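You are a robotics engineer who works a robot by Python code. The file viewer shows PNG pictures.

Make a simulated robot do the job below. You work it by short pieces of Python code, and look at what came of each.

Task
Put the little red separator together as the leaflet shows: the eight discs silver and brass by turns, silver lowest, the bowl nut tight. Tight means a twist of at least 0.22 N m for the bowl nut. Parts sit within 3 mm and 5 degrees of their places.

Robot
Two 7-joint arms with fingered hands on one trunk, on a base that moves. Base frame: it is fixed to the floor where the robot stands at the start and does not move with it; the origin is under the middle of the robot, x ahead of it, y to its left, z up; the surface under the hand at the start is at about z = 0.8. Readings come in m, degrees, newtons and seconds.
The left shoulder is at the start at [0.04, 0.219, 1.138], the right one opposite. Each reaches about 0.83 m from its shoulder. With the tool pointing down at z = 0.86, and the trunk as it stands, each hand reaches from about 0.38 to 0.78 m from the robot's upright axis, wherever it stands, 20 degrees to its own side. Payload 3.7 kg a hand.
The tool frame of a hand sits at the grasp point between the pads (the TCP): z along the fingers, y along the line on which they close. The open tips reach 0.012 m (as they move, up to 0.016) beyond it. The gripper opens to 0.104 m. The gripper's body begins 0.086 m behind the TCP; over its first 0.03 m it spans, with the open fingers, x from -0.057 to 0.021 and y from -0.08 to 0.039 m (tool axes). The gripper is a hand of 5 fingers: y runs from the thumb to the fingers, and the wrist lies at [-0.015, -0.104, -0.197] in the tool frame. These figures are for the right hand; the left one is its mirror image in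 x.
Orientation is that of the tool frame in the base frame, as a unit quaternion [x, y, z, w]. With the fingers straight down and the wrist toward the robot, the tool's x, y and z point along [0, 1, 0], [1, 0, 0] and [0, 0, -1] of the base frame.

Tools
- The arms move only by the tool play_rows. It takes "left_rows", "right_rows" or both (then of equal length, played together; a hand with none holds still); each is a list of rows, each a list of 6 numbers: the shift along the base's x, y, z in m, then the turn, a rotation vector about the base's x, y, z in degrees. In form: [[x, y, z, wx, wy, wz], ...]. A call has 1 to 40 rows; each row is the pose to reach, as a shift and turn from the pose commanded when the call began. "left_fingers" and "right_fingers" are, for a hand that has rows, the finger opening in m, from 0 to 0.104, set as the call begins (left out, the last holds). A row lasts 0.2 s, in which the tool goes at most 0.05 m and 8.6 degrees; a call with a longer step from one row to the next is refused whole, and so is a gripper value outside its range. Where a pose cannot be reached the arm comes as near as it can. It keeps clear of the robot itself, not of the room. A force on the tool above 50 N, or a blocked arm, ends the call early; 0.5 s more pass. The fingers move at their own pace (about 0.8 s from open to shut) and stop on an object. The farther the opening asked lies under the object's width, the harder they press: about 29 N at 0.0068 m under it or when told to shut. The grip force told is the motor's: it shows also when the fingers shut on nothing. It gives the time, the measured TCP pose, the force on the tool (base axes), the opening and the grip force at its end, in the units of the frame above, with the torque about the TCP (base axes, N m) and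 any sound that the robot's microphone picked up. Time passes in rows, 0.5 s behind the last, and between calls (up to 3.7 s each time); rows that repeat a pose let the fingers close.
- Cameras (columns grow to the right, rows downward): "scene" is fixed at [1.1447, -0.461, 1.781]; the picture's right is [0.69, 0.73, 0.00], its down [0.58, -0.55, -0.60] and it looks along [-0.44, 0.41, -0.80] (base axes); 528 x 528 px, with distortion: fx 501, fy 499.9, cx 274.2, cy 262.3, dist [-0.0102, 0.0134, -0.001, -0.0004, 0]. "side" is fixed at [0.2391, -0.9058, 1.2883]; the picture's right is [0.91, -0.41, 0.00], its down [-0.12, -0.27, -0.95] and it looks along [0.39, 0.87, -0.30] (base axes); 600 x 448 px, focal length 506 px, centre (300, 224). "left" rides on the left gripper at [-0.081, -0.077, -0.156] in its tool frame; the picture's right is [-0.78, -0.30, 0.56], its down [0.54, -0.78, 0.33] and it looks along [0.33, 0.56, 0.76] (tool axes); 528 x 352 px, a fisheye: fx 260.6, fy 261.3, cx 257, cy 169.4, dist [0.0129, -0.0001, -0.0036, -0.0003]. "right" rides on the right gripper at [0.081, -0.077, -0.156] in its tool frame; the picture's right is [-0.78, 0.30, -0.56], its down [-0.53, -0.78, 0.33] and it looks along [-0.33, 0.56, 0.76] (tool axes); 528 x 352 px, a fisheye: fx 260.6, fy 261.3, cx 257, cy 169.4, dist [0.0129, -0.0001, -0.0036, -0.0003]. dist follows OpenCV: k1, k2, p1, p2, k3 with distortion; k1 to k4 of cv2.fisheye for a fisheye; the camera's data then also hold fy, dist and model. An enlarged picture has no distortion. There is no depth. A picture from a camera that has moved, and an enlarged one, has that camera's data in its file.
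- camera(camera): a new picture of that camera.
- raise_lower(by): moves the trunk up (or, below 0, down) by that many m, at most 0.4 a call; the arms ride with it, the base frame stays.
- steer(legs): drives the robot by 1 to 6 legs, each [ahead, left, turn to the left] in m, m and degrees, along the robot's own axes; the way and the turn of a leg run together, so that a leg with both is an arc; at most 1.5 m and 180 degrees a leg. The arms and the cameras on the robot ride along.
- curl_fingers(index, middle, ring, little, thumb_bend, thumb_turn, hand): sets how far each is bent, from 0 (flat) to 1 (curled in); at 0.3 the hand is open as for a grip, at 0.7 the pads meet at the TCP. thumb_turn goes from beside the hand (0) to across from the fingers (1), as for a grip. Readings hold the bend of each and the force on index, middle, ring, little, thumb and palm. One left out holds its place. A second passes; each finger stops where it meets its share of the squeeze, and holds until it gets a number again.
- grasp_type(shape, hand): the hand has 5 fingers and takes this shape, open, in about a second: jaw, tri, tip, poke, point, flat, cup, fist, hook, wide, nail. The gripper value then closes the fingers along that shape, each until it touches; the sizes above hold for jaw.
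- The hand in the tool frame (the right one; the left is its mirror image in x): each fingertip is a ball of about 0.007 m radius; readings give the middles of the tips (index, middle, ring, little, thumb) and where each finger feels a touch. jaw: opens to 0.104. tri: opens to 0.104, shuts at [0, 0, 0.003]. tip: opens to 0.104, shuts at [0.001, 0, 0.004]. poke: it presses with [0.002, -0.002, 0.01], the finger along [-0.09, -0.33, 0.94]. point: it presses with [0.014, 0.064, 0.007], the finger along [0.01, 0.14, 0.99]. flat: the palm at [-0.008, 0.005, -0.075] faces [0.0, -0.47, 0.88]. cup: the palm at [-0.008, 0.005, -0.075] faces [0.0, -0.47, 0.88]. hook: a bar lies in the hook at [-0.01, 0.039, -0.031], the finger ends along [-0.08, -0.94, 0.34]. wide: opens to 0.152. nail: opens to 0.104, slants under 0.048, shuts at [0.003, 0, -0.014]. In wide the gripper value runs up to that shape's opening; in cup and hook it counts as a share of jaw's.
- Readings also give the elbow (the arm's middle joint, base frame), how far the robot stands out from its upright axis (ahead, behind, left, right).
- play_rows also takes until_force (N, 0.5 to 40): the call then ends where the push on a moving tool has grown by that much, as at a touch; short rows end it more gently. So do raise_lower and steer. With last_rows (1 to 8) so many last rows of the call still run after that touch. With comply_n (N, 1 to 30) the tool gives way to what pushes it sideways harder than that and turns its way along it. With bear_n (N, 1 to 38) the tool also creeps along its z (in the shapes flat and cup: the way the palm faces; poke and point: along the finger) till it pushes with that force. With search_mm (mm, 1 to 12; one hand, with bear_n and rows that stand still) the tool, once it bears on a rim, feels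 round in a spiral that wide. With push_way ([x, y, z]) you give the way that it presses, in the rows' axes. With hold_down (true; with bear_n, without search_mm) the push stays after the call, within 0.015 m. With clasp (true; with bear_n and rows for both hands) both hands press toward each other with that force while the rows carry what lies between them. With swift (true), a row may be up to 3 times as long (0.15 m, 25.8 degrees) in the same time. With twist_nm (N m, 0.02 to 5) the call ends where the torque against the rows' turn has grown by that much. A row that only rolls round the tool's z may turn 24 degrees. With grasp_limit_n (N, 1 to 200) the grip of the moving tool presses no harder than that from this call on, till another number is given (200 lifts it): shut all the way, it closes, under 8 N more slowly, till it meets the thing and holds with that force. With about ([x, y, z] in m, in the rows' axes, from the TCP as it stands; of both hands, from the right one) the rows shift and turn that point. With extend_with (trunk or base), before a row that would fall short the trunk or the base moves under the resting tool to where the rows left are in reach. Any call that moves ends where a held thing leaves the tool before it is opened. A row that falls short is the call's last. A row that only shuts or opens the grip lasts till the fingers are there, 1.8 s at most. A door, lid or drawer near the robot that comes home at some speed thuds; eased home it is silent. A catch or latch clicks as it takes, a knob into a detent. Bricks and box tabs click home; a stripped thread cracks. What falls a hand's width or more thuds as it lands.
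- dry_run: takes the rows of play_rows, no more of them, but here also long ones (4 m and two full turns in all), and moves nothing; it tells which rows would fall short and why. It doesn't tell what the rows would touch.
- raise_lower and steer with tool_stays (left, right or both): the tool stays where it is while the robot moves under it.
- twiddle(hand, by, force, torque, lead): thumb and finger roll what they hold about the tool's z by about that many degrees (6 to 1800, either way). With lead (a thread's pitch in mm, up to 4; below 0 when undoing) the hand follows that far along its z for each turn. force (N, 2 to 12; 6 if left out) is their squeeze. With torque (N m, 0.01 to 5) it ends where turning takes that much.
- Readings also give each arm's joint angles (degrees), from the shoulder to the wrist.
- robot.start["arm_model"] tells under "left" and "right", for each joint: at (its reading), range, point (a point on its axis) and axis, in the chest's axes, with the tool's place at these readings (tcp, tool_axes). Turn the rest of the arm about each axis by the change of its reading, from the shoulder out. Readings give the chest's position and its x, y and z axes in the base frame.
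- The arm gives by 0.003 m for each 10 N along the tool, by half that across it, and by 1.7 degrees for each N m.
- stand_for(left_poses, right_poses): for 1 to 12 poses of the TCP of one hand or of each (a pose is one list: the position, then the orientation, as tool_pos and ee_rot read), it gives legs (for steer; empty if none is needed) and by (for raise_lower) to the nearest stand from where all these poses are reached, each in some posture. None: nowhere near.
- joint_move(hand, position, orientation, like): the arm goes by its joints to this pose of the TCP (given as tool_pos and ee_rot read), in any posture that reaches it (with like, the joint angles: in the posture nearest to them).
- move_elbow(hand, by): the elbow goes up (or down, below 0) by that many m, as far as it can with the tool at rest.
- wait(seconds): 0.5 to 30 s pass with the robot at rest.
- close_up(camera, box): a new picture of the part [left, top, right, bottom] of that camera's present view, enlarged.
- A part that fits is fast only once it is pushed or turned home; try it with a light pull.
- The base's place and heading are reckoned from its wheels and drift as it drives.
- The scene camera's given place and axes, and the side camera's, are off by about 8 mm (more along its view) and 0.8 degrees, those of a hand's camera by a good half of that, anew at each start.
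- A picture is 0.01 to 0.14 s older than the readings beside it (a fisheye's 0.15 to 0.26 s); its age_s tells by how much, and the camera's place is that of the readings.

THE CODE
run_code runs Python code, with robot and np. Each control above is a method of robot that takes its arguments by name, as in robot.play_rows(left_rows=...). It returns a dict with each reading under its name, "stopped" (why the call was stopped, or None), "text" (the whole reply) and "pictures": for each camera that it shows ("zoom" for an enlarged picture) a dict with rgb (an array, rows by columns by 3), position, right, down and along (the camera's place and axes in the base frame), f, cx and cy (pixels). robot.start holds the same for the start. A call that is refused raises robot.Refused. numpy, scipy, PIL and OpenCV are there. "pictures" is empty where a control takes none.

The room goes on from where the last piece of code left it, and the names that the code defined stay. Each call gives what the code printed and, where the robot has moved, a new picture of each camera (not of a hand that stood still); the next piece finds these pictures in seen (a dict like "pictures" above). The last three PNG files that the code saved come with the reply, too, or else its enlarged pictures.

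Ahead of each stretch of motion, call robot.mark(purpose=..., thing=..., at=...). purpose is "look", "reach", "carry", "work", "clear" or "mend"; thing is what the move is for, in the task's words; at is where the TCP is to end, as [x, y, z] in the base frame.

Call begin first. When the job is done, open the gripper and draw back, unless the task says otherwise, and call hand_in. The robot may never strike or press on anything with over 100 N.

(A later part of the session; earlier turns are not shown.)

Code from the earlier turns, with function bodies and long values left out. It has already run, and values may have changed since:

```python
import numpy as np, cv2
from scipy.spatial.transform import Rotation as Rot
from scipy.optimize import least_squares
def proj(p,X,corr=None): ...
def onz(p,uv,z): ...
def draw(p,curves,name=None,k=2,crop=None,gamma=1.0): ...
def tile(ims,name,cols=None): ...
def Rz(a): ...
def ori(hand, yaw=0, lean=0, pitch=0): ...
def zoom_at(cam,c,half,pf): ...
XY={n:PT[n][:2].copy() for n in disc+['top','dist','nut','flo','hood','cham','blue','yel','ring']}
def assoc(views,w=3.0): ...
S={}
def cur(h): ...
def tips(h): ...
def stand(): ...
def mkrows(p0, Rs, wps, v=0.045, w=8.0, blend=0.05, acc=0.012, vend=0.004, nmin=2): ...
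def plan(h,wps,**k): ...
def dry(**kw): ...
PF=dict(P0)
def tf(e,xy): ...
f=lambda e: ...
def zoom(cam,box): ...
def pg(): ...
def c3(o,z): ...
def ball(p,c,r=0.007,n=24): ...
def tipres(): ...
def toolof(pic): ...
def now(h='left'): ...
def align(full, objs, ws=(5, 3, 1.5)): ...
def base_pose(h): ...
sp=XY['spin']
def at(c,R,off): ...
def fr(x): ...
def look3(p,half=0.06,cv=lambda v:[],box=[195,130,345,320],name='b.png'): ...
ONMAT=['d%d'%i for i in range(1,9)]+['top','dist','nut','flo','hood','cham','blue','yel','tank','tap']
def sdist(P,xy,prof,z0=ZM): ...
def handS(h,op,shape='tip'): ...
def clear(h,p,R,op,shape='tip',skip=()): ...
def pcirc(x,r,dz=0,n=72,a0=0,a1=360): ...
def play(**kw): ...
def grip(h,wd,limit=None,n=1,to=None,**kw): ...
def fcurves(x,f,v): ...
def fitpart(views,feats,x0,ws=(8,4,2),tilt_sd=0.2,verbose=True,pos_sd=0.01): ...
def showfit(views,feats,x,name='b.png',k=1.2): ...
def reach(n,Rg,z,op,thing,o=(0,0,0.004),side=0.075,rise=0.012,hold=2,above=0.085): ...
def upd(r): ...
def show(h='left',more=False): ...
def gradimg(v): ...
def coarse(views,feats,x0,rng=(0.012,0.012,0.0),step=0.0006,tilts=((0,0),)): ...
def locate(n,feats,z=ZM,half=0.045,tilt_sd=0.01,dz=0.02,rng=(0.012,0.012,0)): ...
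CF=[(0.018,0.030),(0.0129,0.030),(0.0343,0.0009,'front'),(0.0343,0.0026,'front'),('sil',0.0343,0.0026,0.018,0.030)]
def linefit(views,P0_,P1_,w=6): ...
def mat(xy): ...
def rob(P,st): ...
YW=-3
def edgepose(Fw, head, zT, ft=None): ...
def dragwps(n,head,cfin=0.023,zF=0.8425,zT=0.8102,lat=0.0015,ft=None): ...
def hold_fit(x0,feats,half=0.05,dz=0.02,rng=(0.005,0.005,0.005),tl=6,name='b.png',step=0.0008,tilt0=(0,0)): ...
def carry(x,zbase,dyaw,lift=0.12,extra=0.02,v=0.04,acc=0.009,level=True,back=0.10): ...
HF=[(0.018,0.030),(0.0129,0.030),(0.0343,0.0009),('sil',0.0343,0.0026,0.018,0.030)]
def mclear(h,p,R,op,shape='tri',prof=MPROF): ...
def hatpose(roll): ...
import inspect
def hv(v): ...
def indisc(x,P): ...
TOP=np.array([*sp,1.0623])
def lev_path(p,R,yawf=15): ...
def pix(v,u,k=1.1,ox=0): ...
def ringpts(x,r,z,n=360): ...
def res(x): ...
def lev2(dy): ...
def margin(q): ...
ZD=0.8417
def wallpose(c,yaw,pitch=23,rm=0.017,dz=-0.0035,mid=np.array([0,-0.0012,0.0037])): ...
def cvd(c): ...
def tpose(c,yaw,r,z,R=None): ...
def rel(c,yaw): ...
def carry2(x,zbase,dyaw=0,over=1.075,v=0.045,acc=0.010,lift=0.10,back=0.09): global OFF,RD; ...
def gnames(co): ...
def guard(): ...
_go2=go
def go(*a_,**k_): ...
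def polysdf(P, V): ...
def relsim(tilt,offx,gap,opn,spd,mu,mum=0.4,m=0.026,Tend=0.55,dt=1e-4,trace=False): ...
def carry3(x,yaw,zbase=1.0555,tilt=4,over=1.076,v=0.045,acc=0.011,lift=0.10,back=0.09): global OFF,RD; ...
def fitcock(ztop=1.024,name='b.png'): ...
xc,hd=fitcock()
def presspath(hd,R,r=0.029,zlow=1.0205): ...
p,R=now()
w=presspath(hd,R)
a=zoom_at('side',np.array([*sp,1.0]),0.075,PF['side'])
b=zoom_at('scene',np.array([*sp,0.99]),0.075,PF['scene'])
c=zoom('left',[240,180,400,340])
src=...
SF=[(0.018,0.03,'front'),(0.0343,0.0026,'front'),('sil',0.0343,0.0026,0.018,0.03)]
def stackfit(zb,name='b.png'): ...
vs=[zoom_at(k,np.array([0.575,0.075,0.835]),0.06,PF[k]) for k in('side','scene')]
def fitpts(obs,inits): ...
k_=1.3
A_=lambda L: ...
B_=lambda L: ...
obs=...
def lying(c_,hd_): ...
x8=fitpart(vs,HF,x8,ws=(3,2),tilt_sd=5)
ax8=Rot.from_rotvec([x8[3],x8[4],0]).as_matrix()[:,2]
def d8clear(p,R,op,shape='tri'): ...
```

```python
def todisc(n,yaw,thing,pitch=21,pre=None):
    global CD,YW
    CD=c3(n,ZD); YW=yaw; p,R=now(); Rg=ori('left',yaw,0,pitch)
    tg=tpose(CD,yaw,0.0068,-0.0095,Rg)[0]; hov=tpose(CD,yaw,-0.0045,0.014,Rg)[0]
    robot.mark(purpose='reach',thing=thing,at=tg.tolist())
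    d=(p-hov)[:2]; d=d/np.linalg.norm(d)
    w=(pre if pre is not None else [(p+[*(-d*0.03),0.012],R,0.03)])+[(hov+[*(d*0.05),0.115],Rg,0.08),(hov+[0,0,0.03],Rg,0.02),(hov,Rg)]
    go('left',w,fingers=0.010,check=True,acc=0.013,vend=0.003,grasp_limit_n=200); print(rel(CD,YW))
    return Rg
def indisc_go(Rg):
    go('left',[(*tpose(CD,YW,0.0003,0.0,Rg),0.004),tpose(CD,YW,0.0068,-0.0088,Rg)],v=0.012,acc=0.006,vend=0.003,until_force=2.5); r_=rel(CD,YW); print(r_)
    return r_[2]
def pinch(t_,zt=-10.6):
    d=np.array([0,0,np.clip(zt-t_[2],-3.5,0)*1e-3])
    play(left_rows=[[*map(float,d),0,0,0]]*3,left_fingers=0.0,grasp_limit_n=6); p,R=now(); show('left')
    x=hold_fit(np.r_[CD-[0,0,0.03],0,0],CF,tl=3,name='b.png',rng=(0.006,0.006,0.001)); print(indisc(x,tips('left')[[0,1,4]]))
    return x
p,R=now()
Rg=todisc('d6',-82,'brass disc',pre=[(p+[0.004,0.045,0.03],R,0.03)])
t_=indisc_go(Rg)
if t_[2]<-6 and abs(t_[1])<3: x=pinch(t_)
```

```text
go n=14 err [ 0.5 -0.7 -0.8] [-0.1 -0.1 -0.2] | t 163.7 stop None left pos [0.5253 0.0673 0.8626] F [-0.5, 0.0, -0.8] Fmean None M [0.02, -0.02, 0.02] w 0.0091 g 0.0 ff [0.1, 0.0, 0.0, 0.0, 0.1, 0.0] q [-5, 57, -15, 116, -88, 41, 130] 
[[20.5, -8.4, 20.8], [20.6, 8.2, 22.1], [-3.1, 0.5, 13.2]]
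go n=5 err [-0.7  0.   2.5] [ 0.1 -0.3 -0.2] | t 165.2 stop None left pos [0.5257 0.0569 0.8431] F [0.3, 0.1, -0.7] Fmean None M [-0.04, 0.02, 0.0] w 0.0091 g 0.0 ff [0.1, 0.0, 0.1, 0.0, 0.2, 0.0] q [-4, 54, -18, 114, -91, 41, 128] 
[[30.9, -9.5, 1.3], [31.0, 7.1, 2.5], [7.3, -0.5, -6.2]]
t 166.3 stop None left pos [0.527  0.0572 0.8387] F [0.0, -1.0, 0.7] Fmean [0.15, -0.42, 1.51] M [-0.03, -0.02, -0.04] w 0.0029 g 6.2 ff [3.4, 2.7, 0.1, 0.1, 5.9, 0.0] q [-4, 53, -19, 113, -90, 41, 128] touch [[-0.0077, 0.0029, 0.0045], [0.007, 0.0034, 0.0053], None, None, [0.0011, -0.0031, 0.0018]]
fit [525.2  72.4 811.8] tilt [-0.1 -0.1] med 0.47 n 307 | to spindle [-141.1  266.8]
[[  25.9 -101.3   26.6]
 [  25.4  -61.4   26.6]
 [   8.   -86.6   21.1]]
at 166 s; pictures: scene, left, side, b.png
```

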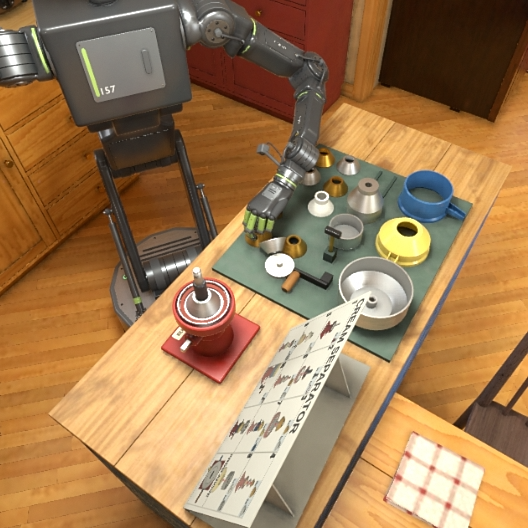

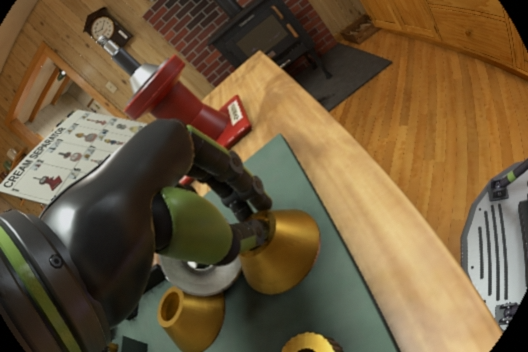

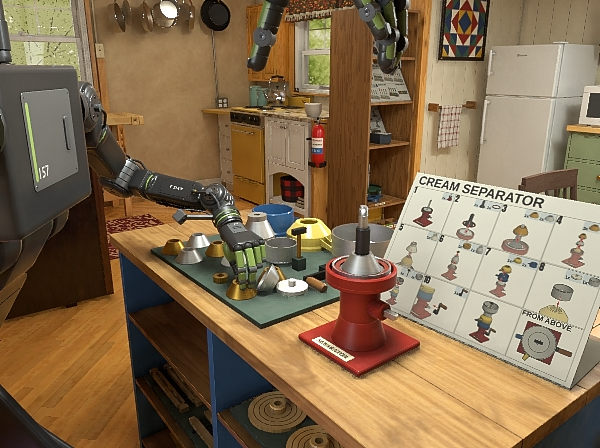

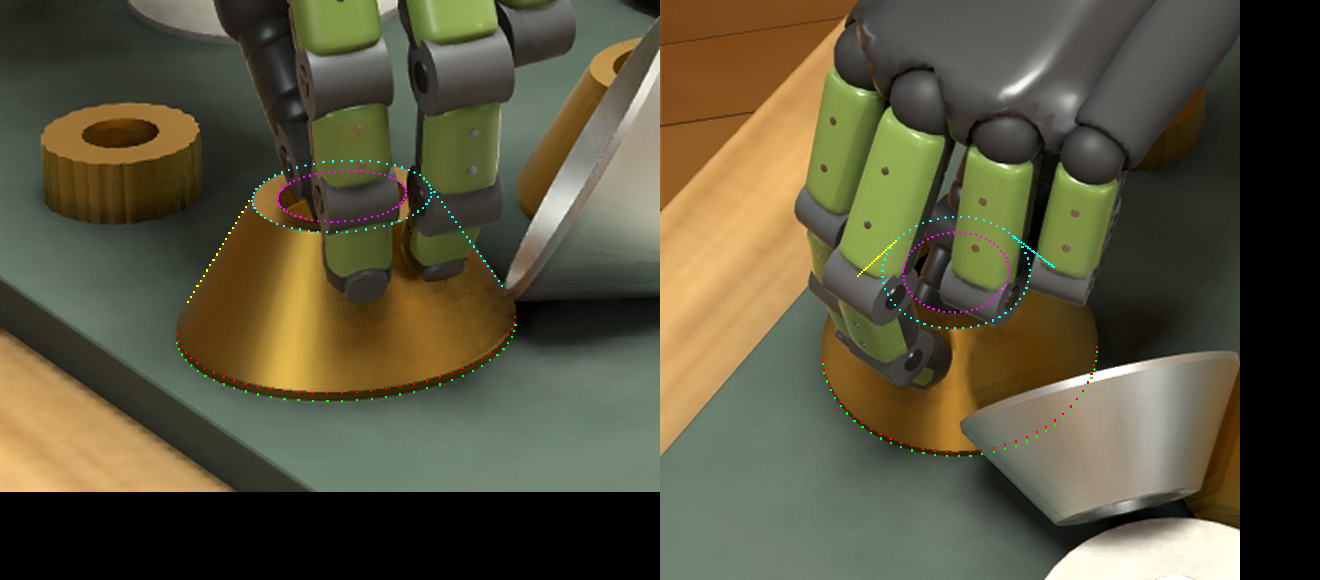

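```python
def carry3(x,yaw,zbase=1.0550,tilt=4,over=1.076,v=0.045,acc=0.011,lift=0.10,back=0.09,away=(0,0)):
    global OFF,RD
    p,R=now(); OFF=R.T@(np.array(x[:3])-p); Q=Rot.from_rotvec([x[3],x[4],0]).as_matrix(); RD=R.T@Q
    R1=Q.T@R; dyaw=yaw-np.degrees(np.arctan2(R1[1,1],R1[0,1])); u_=Rz(yaw)@[1,0,0]
    Qt=Rot.from_rotvec(np.cross(u_,[0,0,1])*np.radians(tilt)).as_matrix(); Rt=Qt@Rz(dyaw)@R1
    tg=at(np.r_[sp,zbase]+u_*0.02*np.radians(tilt),Rt,OFF); d=(p-tg)[:2]; d=d/np.linalg.norm(d); e=over-zbase
    robot.mark(purpose='carry',thing='disc onto the spindle',at=tg.tolist())
    r=go('left',[(p+[*away,lift]-np.r_[d*0.01,0],Rz(dyaw*0.3)@R,0.07),(tg+[*(d*back),e+0.004],Rt,0.07),(tg+[0,0,e],Rt,0.010),(tg,Rt)],check=True,v=v,acc=acc,vend=0.002,tail=1)
    p,R=now(); Qn=R@RD; rv=np.cross([0,0,1],Qn[:,2]); xp=np.r_[p+R@OFF,rv[:2]]
    if r['stopped']: return None
    return chk(xp,yaw)
def chk(xp,yaw):
    x=hold_fit(xp,CF,tl=3,name='b.png',rng=(0.004,0.004,0.004),tilt0=np.degrees(xp[3:5])); Qn=Rot.from_rotvec([x[3],x[4],0]).as_matrix()
    e=(x[:3]+Qn@[0,0,0.02]-TOP)@Rz(yaw)*1e3; print('ring vs spindle (fwd,left,up)',e.round(1),'axis',np.degrees(Qn[:,2]@Rz(yaw))[:2].round(1),'pred diff',((x[:3]-xp[:3])*1e3).round(1),indisc(x,tips('left')[[4]]))
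    return x,e
x,e=carry3(x,-78,away=(-0.008,0))
```

```text
go n=17 err [ 0.6 -0.7 -0.3] [-0.   0.1 -0.2] | t 170.6 stop None left pos [ 0.6697 -0.2097  1.0826] F [0.1, -0.4, -1.0] Fmean None M [-0.02, 0.02, 0.0] w 0.0007 g 5.1 ff [2.7, 2.5, 0.0, 0.0, 5.7, 0.1] q [61, 17, -38, 83, -114, 62, 164] touch [[-0.008, 0.0022, 0.0049], [0.0068, 0.0027, 0.0044], None, None, [-0.0005, -0.0028, 0.0018]]
fit [ 668.6 -193.  1054.2] tilt [ 0.3 -1.7] med 0.42 n 329 | to spindle [2.3 1.5]
ring vs spindle (fwd,left,up) [-1.   1.9 11.9] axis [-0.  -1.8] pred diff [ 1.4  3.6 -0.5] [[  9.9 -90.   22.2]]
at 171 s; pictures: scene, left, side, b.png
```

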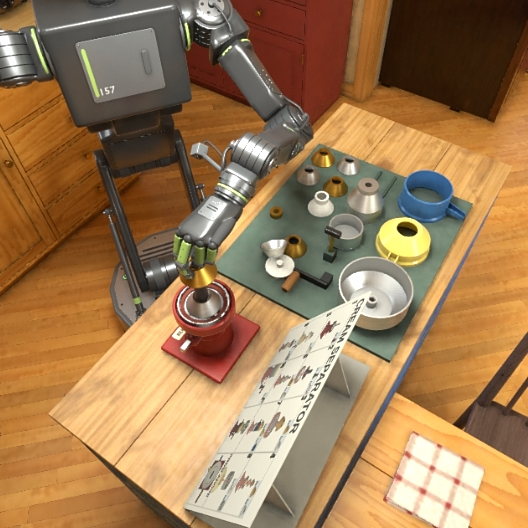

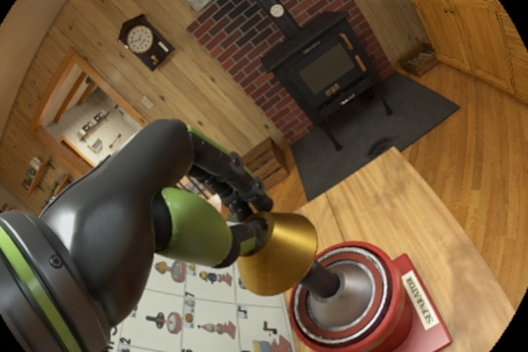

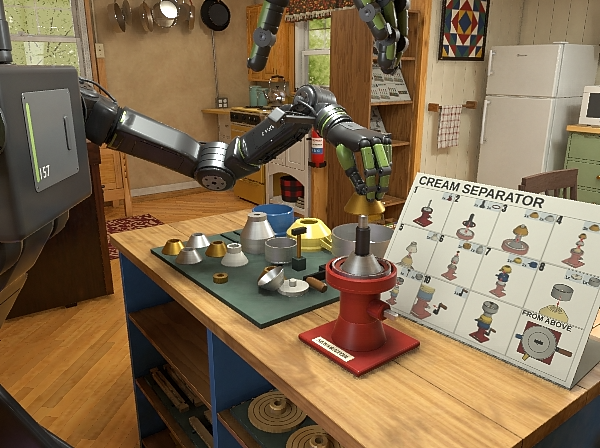

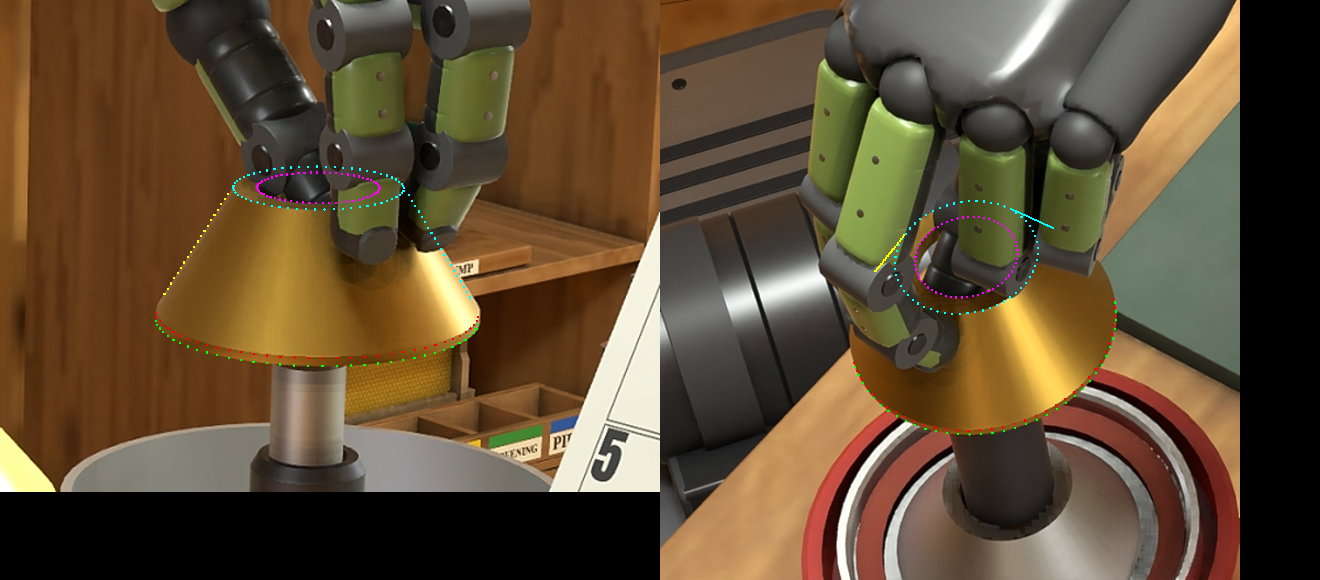

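```python
def centre(e,yaw,fwd=0.5,up=11.5):
    d=Rz(yaw)@np.array([fwd-e[0],-e[1],min(0,up-e[2])])*1e-3
    play(left_rows=[[*map(float,d),0,0,0]]); now()
def letgo():
    robot.mark(purpose='clear',thing='disc',at=cur('left')[0].tolist())
    play(left_rows=[[0]*6],left_fingers=0.016,grasp_limit_n=200); now()
    a=zoom_at('side',np.array([*sp,1.01]),0.07,PF['side']); b=zoom_at('scene',np.array([*sp,1.0]),0.07,PF['scene'])
    tile([draw(v,[],k=1.0) for v in(a,b)],'a.png')
centre(e,-78); x,e=chk(x,-78)
if abs(e[1])<1.6 and -1.5<e[0]<3: letgo()
```

```text
fit [ 667.  -194.6 1054.5] tilt [ 0.1 -1.1] med 0.41 n 340 | to spindle [ 0.7 -0.2]
ring vs spindle (fwd,left,up) [ 0.3  0.2 12.2] axis [-0.1 -1.1] pred diff [-1.6 -1.7  0.2] [[  8.  -90.1  21.6]]
at 173 s; pictures: scene, left, side, b.png, a.png
```

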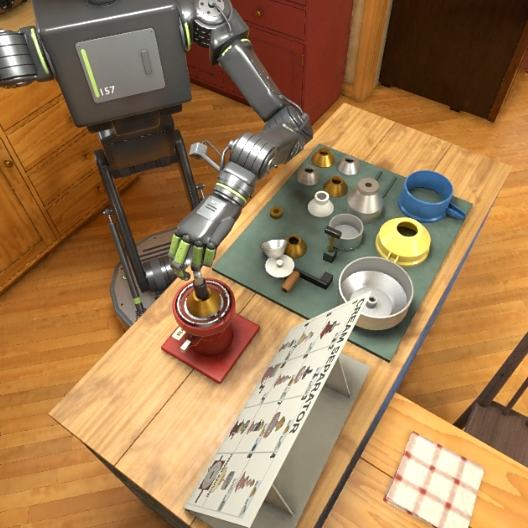

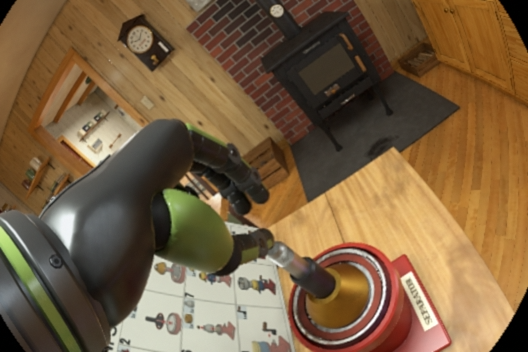

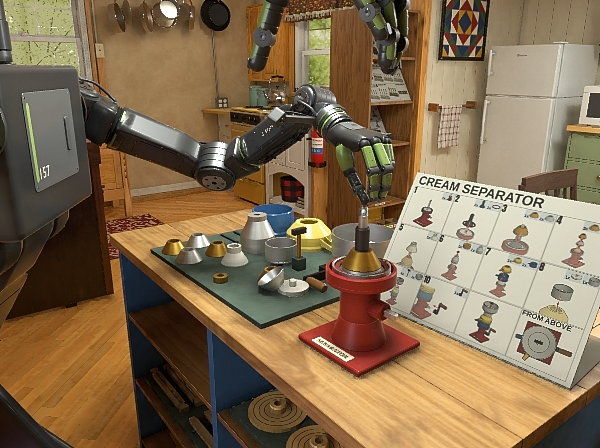

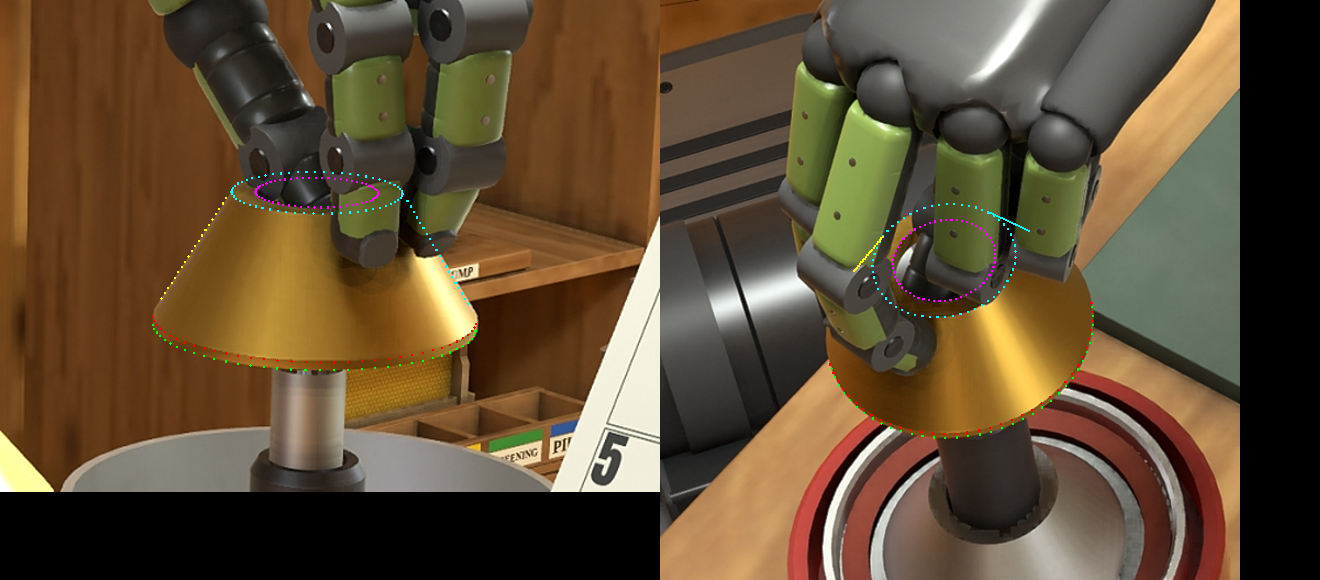

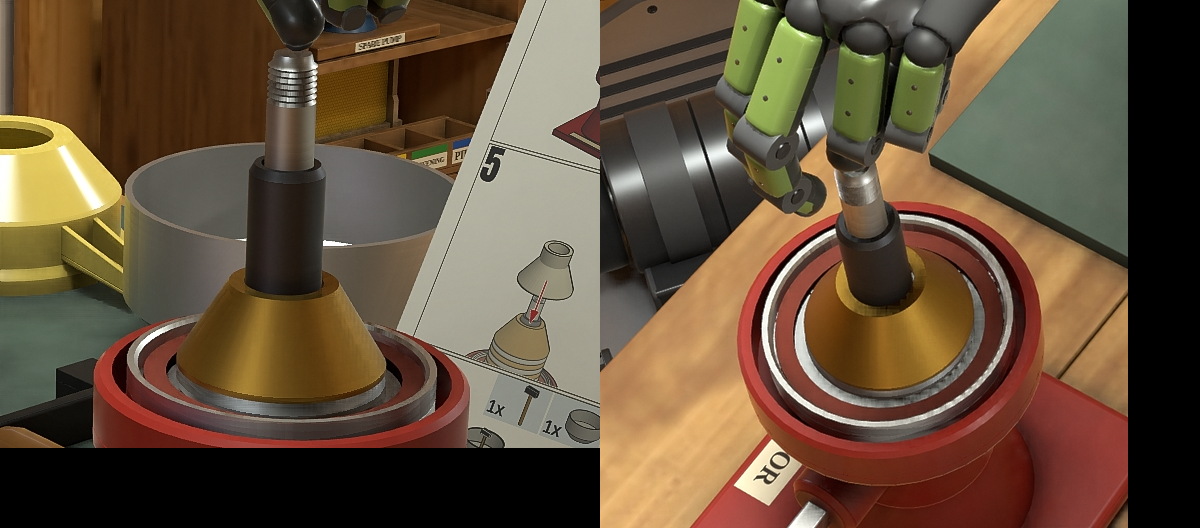

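```python
xs=stackfit(0.9537,None); ONMAT.remove('d6')
exec(inspect.getsource(carry3).replace("tg=at(np.r_[sp,zbase]+u_*0.02*np.radians(tilt),Rt,OFF)","tg=at(np.r_[sp,zbase]+u_*0.02*np.radians(tilt)+Rz(yaw)@np.array(BIAS)*1e-3,Rt,OFF)"))
BIAS=[1.0,-1.3,0]
x_,_=locate('d3',CF,rng=(0.003,0.003,0)); XY['d3']=x_[:2].copy()
Rg=todisc('d3',-80,'silver disc')
t_=indisc_go(Rg)
if t_[2]<-6 and abs(t_[1])<3: x=pinch(t_)
```

```text
fit [ 666.6 -193.8  954.6] tilt [-0. -0.] med 0.36 n 214 | to spindle [0.3 0.6]
fit [459.3 319.8 811.8] tilt [0.1 0. ] med 0.41 n 447 | to spindle [-207.   514.2]
go n=19 err [ 0.9 -0.4 -0.2] [-0.2 -0.1  0. ] | t 177.5 stop None left pos [0.4617 0.3125 0.8631] F [-0.1, 0.0, -0.3] Fmean None M [0.0, 0.03, 0.0] w 0.0093 g 0.0 ff [0.0, 0.1, 0.0, 0.1, 0.0, 0.0] q [-38, 34, 47, 105, -73, 88, 96] 
[[20.1, -8.6, 21.3], [20.4, 10.3, 21.7], [-3.2, 1.3, 13.9]]
go n=5 err [ 0.7 -1.5  0. ] [-0.2 -0.1 -0.1] | t 179.2 stop None left pos [0.4635 0.3004 0.8406] F [0.6, 0.2, 0.0] Fmean None M [0.03, -0.03, 0.02] w 0.0092 g 0.0 ff [0.0, 0.1, 0.1, 0.1, 1.7, 0.1] q [-36, 33, 43, 104, -76, 86, 94] touch [None, None, None, None, [0.0004, -0.029, -0.0115]]
[[32.3, -9.0, -1.2], [32.7, 9.9, -0.9], [9.1, 0.9, -8.6]]
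t 180.2 stop None left pos [0.4641 0.3013 0.8377] F [0.3, 0.2, -0.2] Fmean [0.08, -0.09, 1.34] M [-0.05, -0.02, 0.03] w 0.0017 g 4.4 ff [2.6, 2.1, 0.0, 0.0, 4.4, 0.0] q [-36, 32, 43, 103, -76, 86, 94] touch [[-0.007, 0.0015, 0.0047], [0.0072, 0.0018, 0.0045], None, None, [0.0002, -0.0041, 0.0007]]
fit [461.6 317.6 812.2] tilt [ 0.8 -0.1] med 0.49 n 341 | to spindle [-204.6  512.1]
[[  26.1 -100.8   24.9]
 [  25.8  -63.6   24.5]
 [   7.8  -80.3   19.5]]
at 180 s; pictures: scene, left, side, b.png
```

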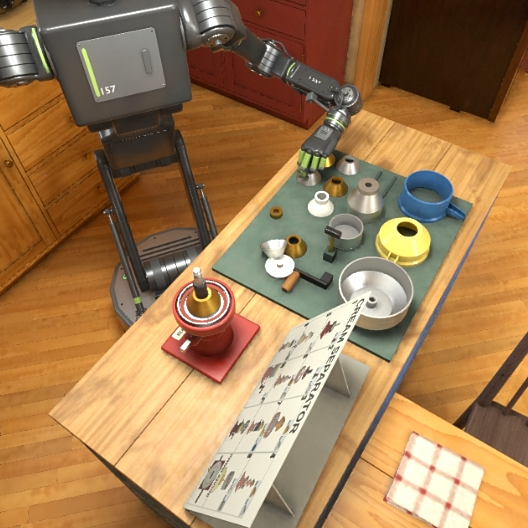

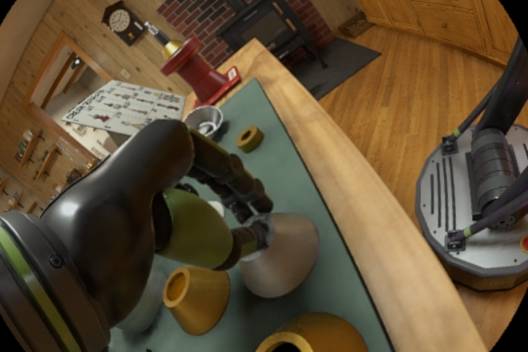

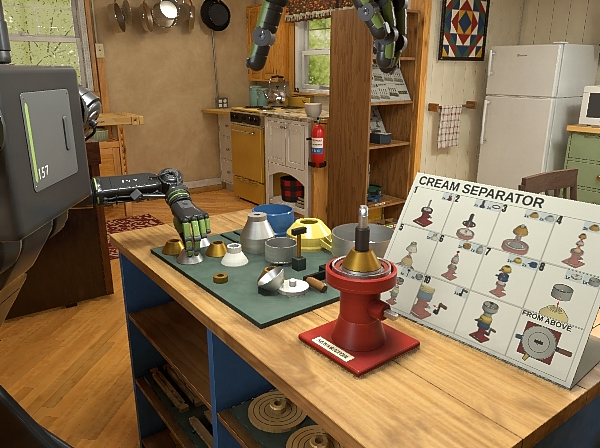

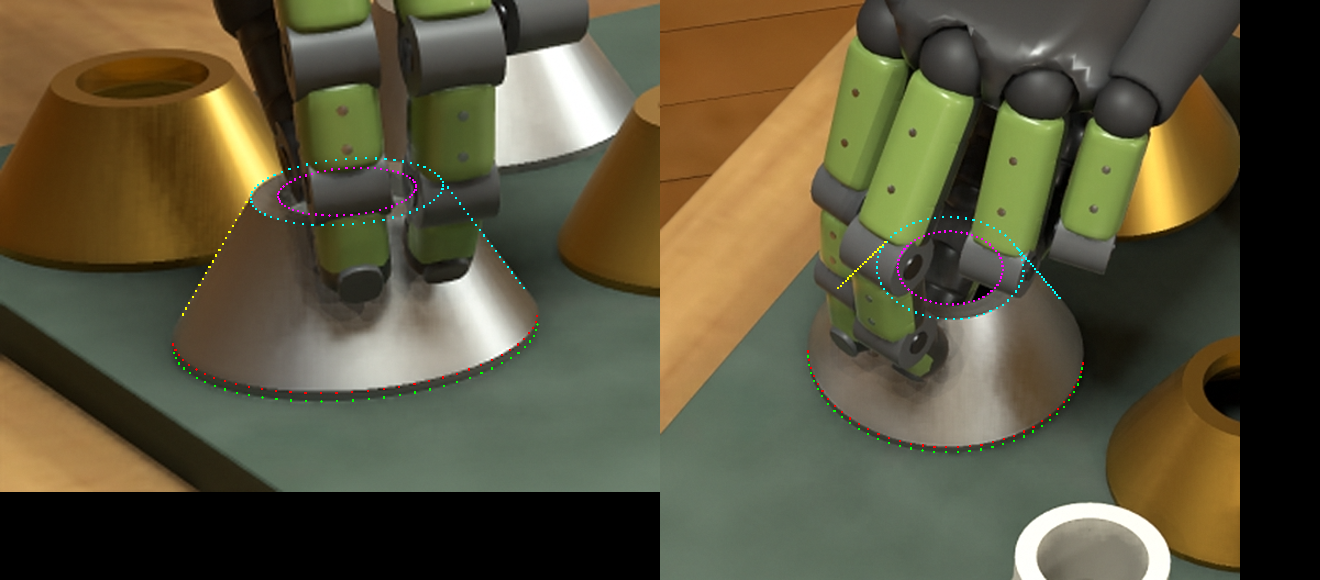

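```python
print(S['left_elbow'])
def place(x,yaw=-78,**k):
    r=carry3(x,yaw,**k)
    if r is None: print('STOPPED'); return
    x,e=r
    if abs(e[1])>1.0 or not -0.8<e[0]<2.2 or e[2]>14:
        centre(e,yaw); x,e=chk(x,yaw)
    if abs(e[1])<1.7 and -1.5<e[0]<3 and e[2]<15: letgo()
    else: print('NOT RELEASED')
place(x)
```

```text
[0.1567, 0.4327, 0.9902]
go n=22 err [-0.5 -1.3 -0.2] [ 0.2 -0.1 -0.1] | t 185.4 stop None left pos [ 0.6677 -0.2124  1.0816] F [-0.1, 0.3, -0.6] Fmean None M [-0.02, 0.01, -0.01] w 0.0017 g 4.0 ff [1.7, 1.3, 0.1, 0.1, 4.0, 0.0] q [59, 16, -36, 83, -114, 62, 163] touch [[-0.0079, -0.0005, 0.0033], [0.0075, 0.0007, 0.0039], None, None, [0.0004, -0.0045, -0.0012]]
fit [ 666.1 -192.4 1055.8] tilt [-1.5 -2.7] med 0.43 n 336 | to spindle [-0.2  2.1]
ring vs spindle (fwd,left,up) [-2.8 -0.5 13.5] axis [-2.1 -2.3] pred diff [1.  5.9 1. ] [[ 12.8 -85.   18.6]]
fit [ 667.6 -196.3 1053.5] tilt [-1.5 -2.6] med 0.43 n 329 | to spindle [ 1.3 -1.8]
ring vs spindle (fwd,left,up) [ 1.4  0.1 11.2] axis [-2.  -2.3] pred diff [ 1.4 -3.9 -2.4] [[ 12.5 -85.2  18.4]]
at 187 s; pictures: scene, left, side, b.png, a.png
```

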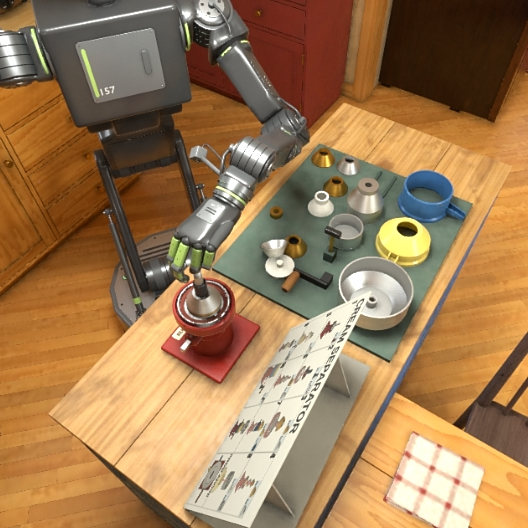

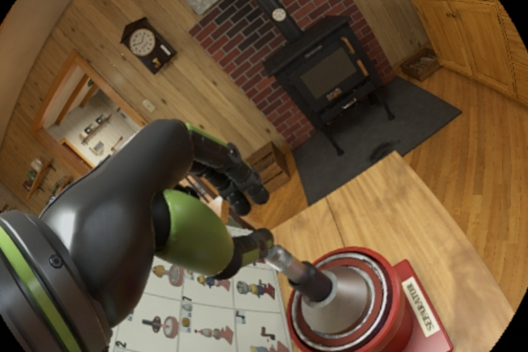

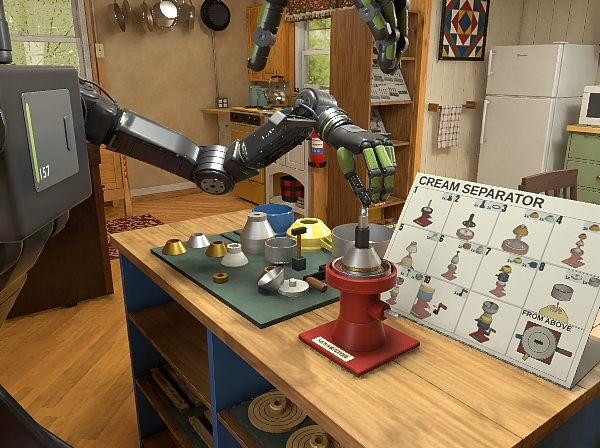

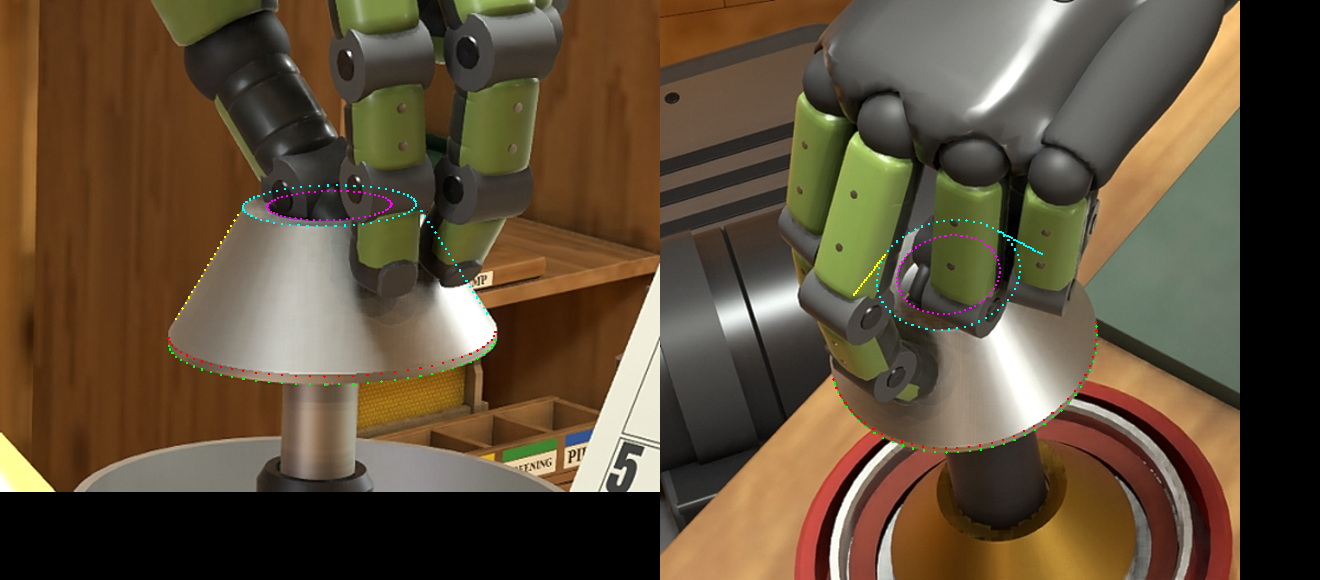

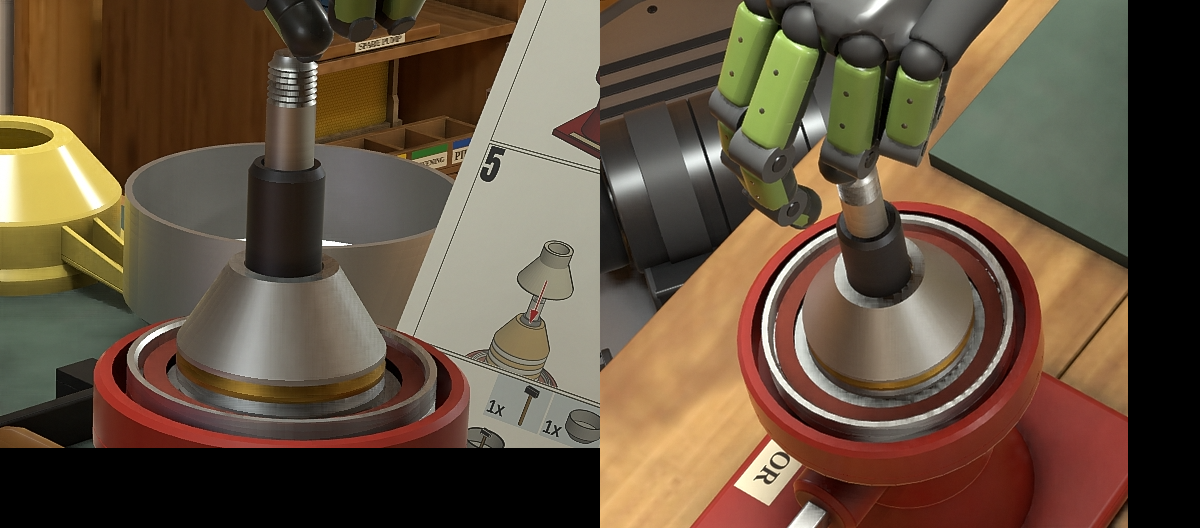

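```python
xs=stackfit(0.960,None); ONMAT.remove('d3'); BIAS=[2.5,-1.0,-0.7]
def fetch(n,yaw,thing,**k):
    x_,_=locate(n,CF,rng=(0.003,0.003,0)); XY[n]=x_[:2].copy()
    Rg=todisc(n,yaw,thing,**k); t_=indisc_go(Rg)
    if t_[2]<-5.5 and abs(t_[1])<3:
        x=pinch(t_,-10.2); th=S['left_touch'][4]; dep=indisc(x,tips('left')[[4]])[0][2]
        ok=th is not None and dep<22.3; print('hooked',ok,S['left_elbow']); return x,ok
    return None,False
x,ok=fetch('d1',-80,'brass disc')
if ok: place(x)
```

```text
fit [ 666.4 -193.5  960.8] tilt [0.1 0.1] med 0.33 n 218 | to spindle [0.1 0.9]
fit [437.3 401.7 811.7] tilt [-0.1  0. ] med 0.39 n 455 | to spindle [-229.   596.2]
go n=21 err [ 1.1  0.2 -2. ] [-0.  -0.  -0.2] | t 192.7 stop None left pos [0.4399 0.3951 0.8614] F [-0.4, 0.5, 0.0] Fmean None M [0.0, 0.01, -0.03] w 0.0095 g 0.1 ff [0.1, 0.1, 0.0, 0.0, 0.0, 0.0] q [-42, 37, 55, 92, -69, 97, 85] 
[[19.8, -7.5, 20.5], [19.5, 9.8, 19.6], [-3.9, 1.7, 12.0]]
go n=5 err [-0.2 -0.2  1.3] [-0.1 -0.1 -0.2] | t 194.2 stop None left pos [0.4406 0.3835 0.8418] F [0.7, -1.3, 1.0] Fmean None M [0.04, -0.02, 0.01] w 0.0095 g 0.0 ff [0.0, 0.0, 0.1, 0.0, 0.8, 0.0] q [-41, 35, 52, 92, -71, 95, 84] touch [None, None, None, None, [0.0012, -0.0288, -0.0111]]
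[[31.3, -8.9, 1.0], [31.0, 8.5, 0.1], [7.6, 0.3, -7.5]]
t 195.2 stop None left pos [0.4404 0.3835 0.838 ] F [-0.1, 0.2, 0.9] Fmean [0.08, -0.21, 0.82] M [0.0, -0.03, 0.03] w 0.0046 g 6.1 ff [2.1, 2.8, 0.0, 0.1, 6.3, 0.0] q [-41, 35, 51, 92, -71, 95, 83] touch [[-0.0085, 0.0032, 0.0058], [0.0068, 0.0022, 0.0047], None, None, [0.0004, -0.0033, 0.0006]]
fit [436.9 398.7 812. ] tilt [0.1 0.1] med 0.49 n 340 | to spindle [-229.4  593.1]
[[ 25.7 -99.6  24.9]
 [ 24.8 -57.   25.1]
 [  8.4 -73.6  21.6]]
hooked True [0.1499, 0.4489, 1.016]
go n=23 err [0.4 0.3 1.5] [ 0.3 -0.1  0.1] | t 200.8 stop None left pos [ 0.6702 -0.2112  1.0828] F [-0.4, -0.7, -0.1] Fmean None M [-0.01, 0.0, -0.01] w 0.001 g 5.8 ff [1.8, 2.4, 0.1, 0.0, 6.5, 0.0] q [62, 18, -41, 82, -112, 60, 165] touch [[-0.0088, 0.0013, 0.0038], [0.0076, 0.0013, 0.0048], None, None, [0.0009, -0.0043, -0.0022]]
fit [ 667.  -192.4 1058.6] tilt [-1.4  1.4] med 0.44 n 313 | to spindle [0.7 2. ]
ring vs spindle (fwd,left,up) [-2.2  1.6 16.3] axis [-1.   1.6] pred diff [0.4 5.6 2.7] [[ 13.8 -76.1  18.4]]
fit [ 667.7 -195.4 1053.6] tilt [-0.3  0.2] med 0.47 n 309 | to spindle [ 1.4 -1. ]
ring vs spindle (fwd,left,up) [ 1.2  1.2 11.3] axis [-0.2  0.3] pred diff [ 0.7 -3.  -5. ] [[ 14.6 -79.3  19.3]]
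at 203 s; pictures: scene, side, b.png, a.png
```

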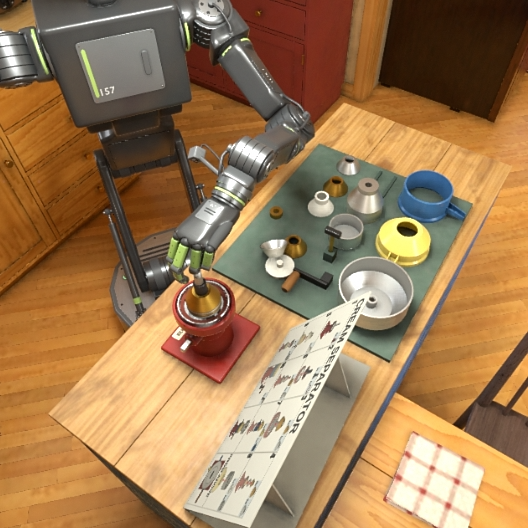

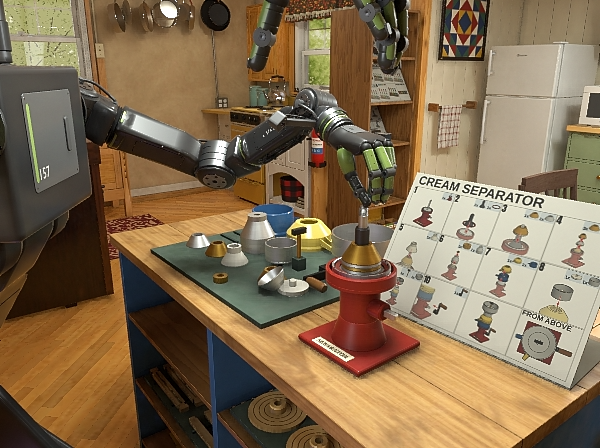

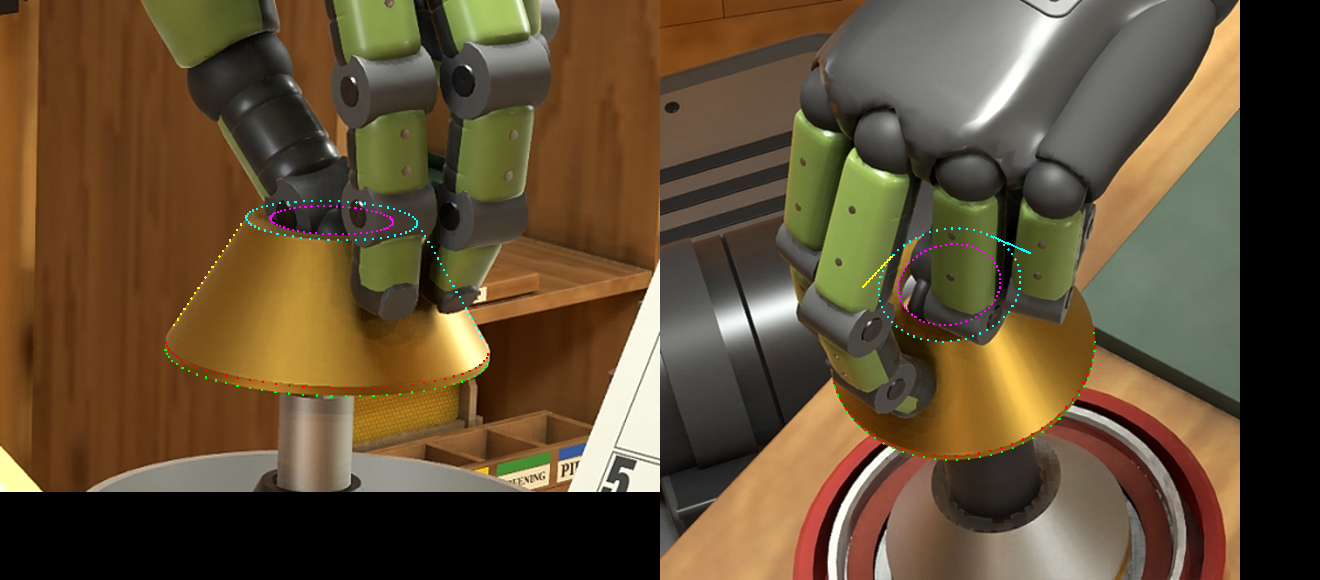

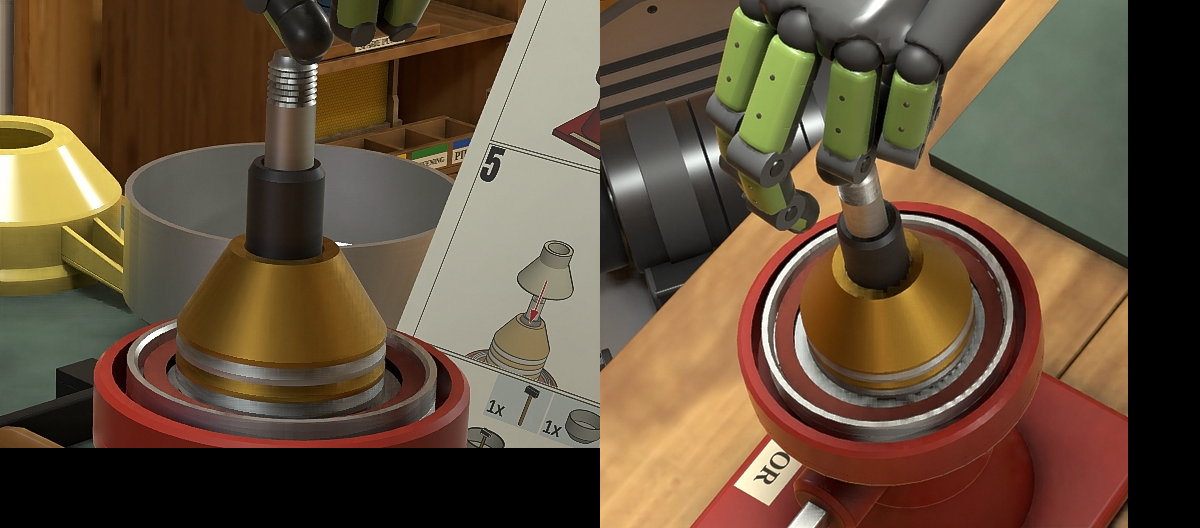

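```python
xs=stackfit(0.9668,None); ONMAT.remove('d1'); BIAS=[4.6,-1.3,-1.8]
exec(inspect.getsource(place).replace("abs(e[1])>1.0 or not -0.8<e[0]<2.2 or e[2]>14","abs(e[1])>1.3 or not -0.9<e[0]<2.5 or e[2]>14.8"))
x,ok=fetch('d2',-80,'silver disc')
if ok: place(x)
```

```text
fit [ 666.5 -193.5  966.5] tilt [-0.2 -0.1] med 0.32 n 219 | to spindle [0.2 0.9]
fit [508.3 430.9 811.7] tilt [-0.  -0.1] med 0.43 n 442 | to spindle [-158.   625.4]
go n=21 err [-0.8 -0.8 -0.5] [-0.1 -0.1  0.2] | t 207.9 stop None left pos [0.509  0.4232 0.8629] F [-0.3, -0.8, 0.2] Fmean None M [-0.02, 0.04, 0.02] w 0.0091 g 0.1 ff [0.1, 0.0, 0.0, 0.1, 0.0, 0.0] q [-30, 46, 49, 76, -70, 99, 83] 
[[21.0, -8.9, 22.6], [20.2, 8.3, 21.3], [-3.9, -0.9, 14.2]]
go n=5 err [-0.9 -0.   0.1] [-0.1 -0.3  0.1] | t 209.5 stop None left pos [0.5108 0.4129 0.8406] F [-0.1, -0.2, 1.2] Fmean None M [0.02, 0.01, -0.03] w 0.009 g 0.0 ff [0.1, 0.0, 0.0, 0.1, 1.6, 0.1] q [-29, 45, 45, 75, -71, 97, 81] touch [None, None, None, None, [-0.0016, -0.027, -0.01]]
[[31.5, -8.9, 0.4], [30.8, 8.3, -0.9], [6.6, -0.8, -8.0]]
t 210.6 stop None left pos [0.5102 0.413  0.8385] F [1.6, -0.5, 0.2] Fmean [-0.05, -0.42, 1.43] M [-0.04, -0.01, 0.01] w 0.0004 g 5.6 ff [3.6, 2.8, 0.0, 0.0, 5.4, 0.1] q [-28, 45, 45, 74, -71, 97, 81] touch [[-0.0085, 0.0027, 0.0055], [0.0075, 0.003, 0.0046], None, None, [0.0, -0.0025, 0.0008]]
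fit [508.  429.1 812.6] tilt [ 1.4 -0.1] med 0.57 n 318 | to spindle [-158.3  623.6]
[[  24.9 -101.6   25. ]
 [  26.6  -60.9   25.9]
 [  10.1  -83.1   20. ]]
hooked True [0.2252, 0.4632, 1.0199]
go n=24 err [ 1.2  0.5 -1.8] [0.1 0.  0. ] | t 216.1 stop None left pos [ 0.6698 -0.2136  1.0787] F [0.2, -0.1, -0.8] Fmean None M [-0.01, -0.02, 0.02] w 0.0009 g 6.2 ff [3.0, 2.3, 0.0, 0.0, 6.8, 0.0] q [61, 18, -40, 82, -112, 59, 164] touch [[-0.0085, 0.0017, 0.0051], [0.0078, 0.0019, 0.0033], None, None, [-0.0002, -0.0027, 0.0002]]
fit [ 669.1 -196.9 1052.6] tilt [-2.3 -1.8] med 0.41 n 330 | to spindle [ 2.8 -2.5]
ring vs spindle (fwd,left,up) [ 2.1  1.8 10.3] axis [-2.6 -1.2] pred diff [1.7 3.1 1.2] [[ 12.5 -89.2  18.9]]
fit [ 666.9 -195.5 1053.3] tilt [-2.  -1.9] med 0.4 n 330 | to spindle [ 0.7 -1.1]
ring vs spindle (fwd,left,up) [ 0.3 -0.1 11. ] axis [-2.4 -1.4] pred diff [-2.1  1.4  0.7] [[ 12.1 -92.1  20. ]]
at 218 s; pictures: scene, left, side, b.png, a.png
```

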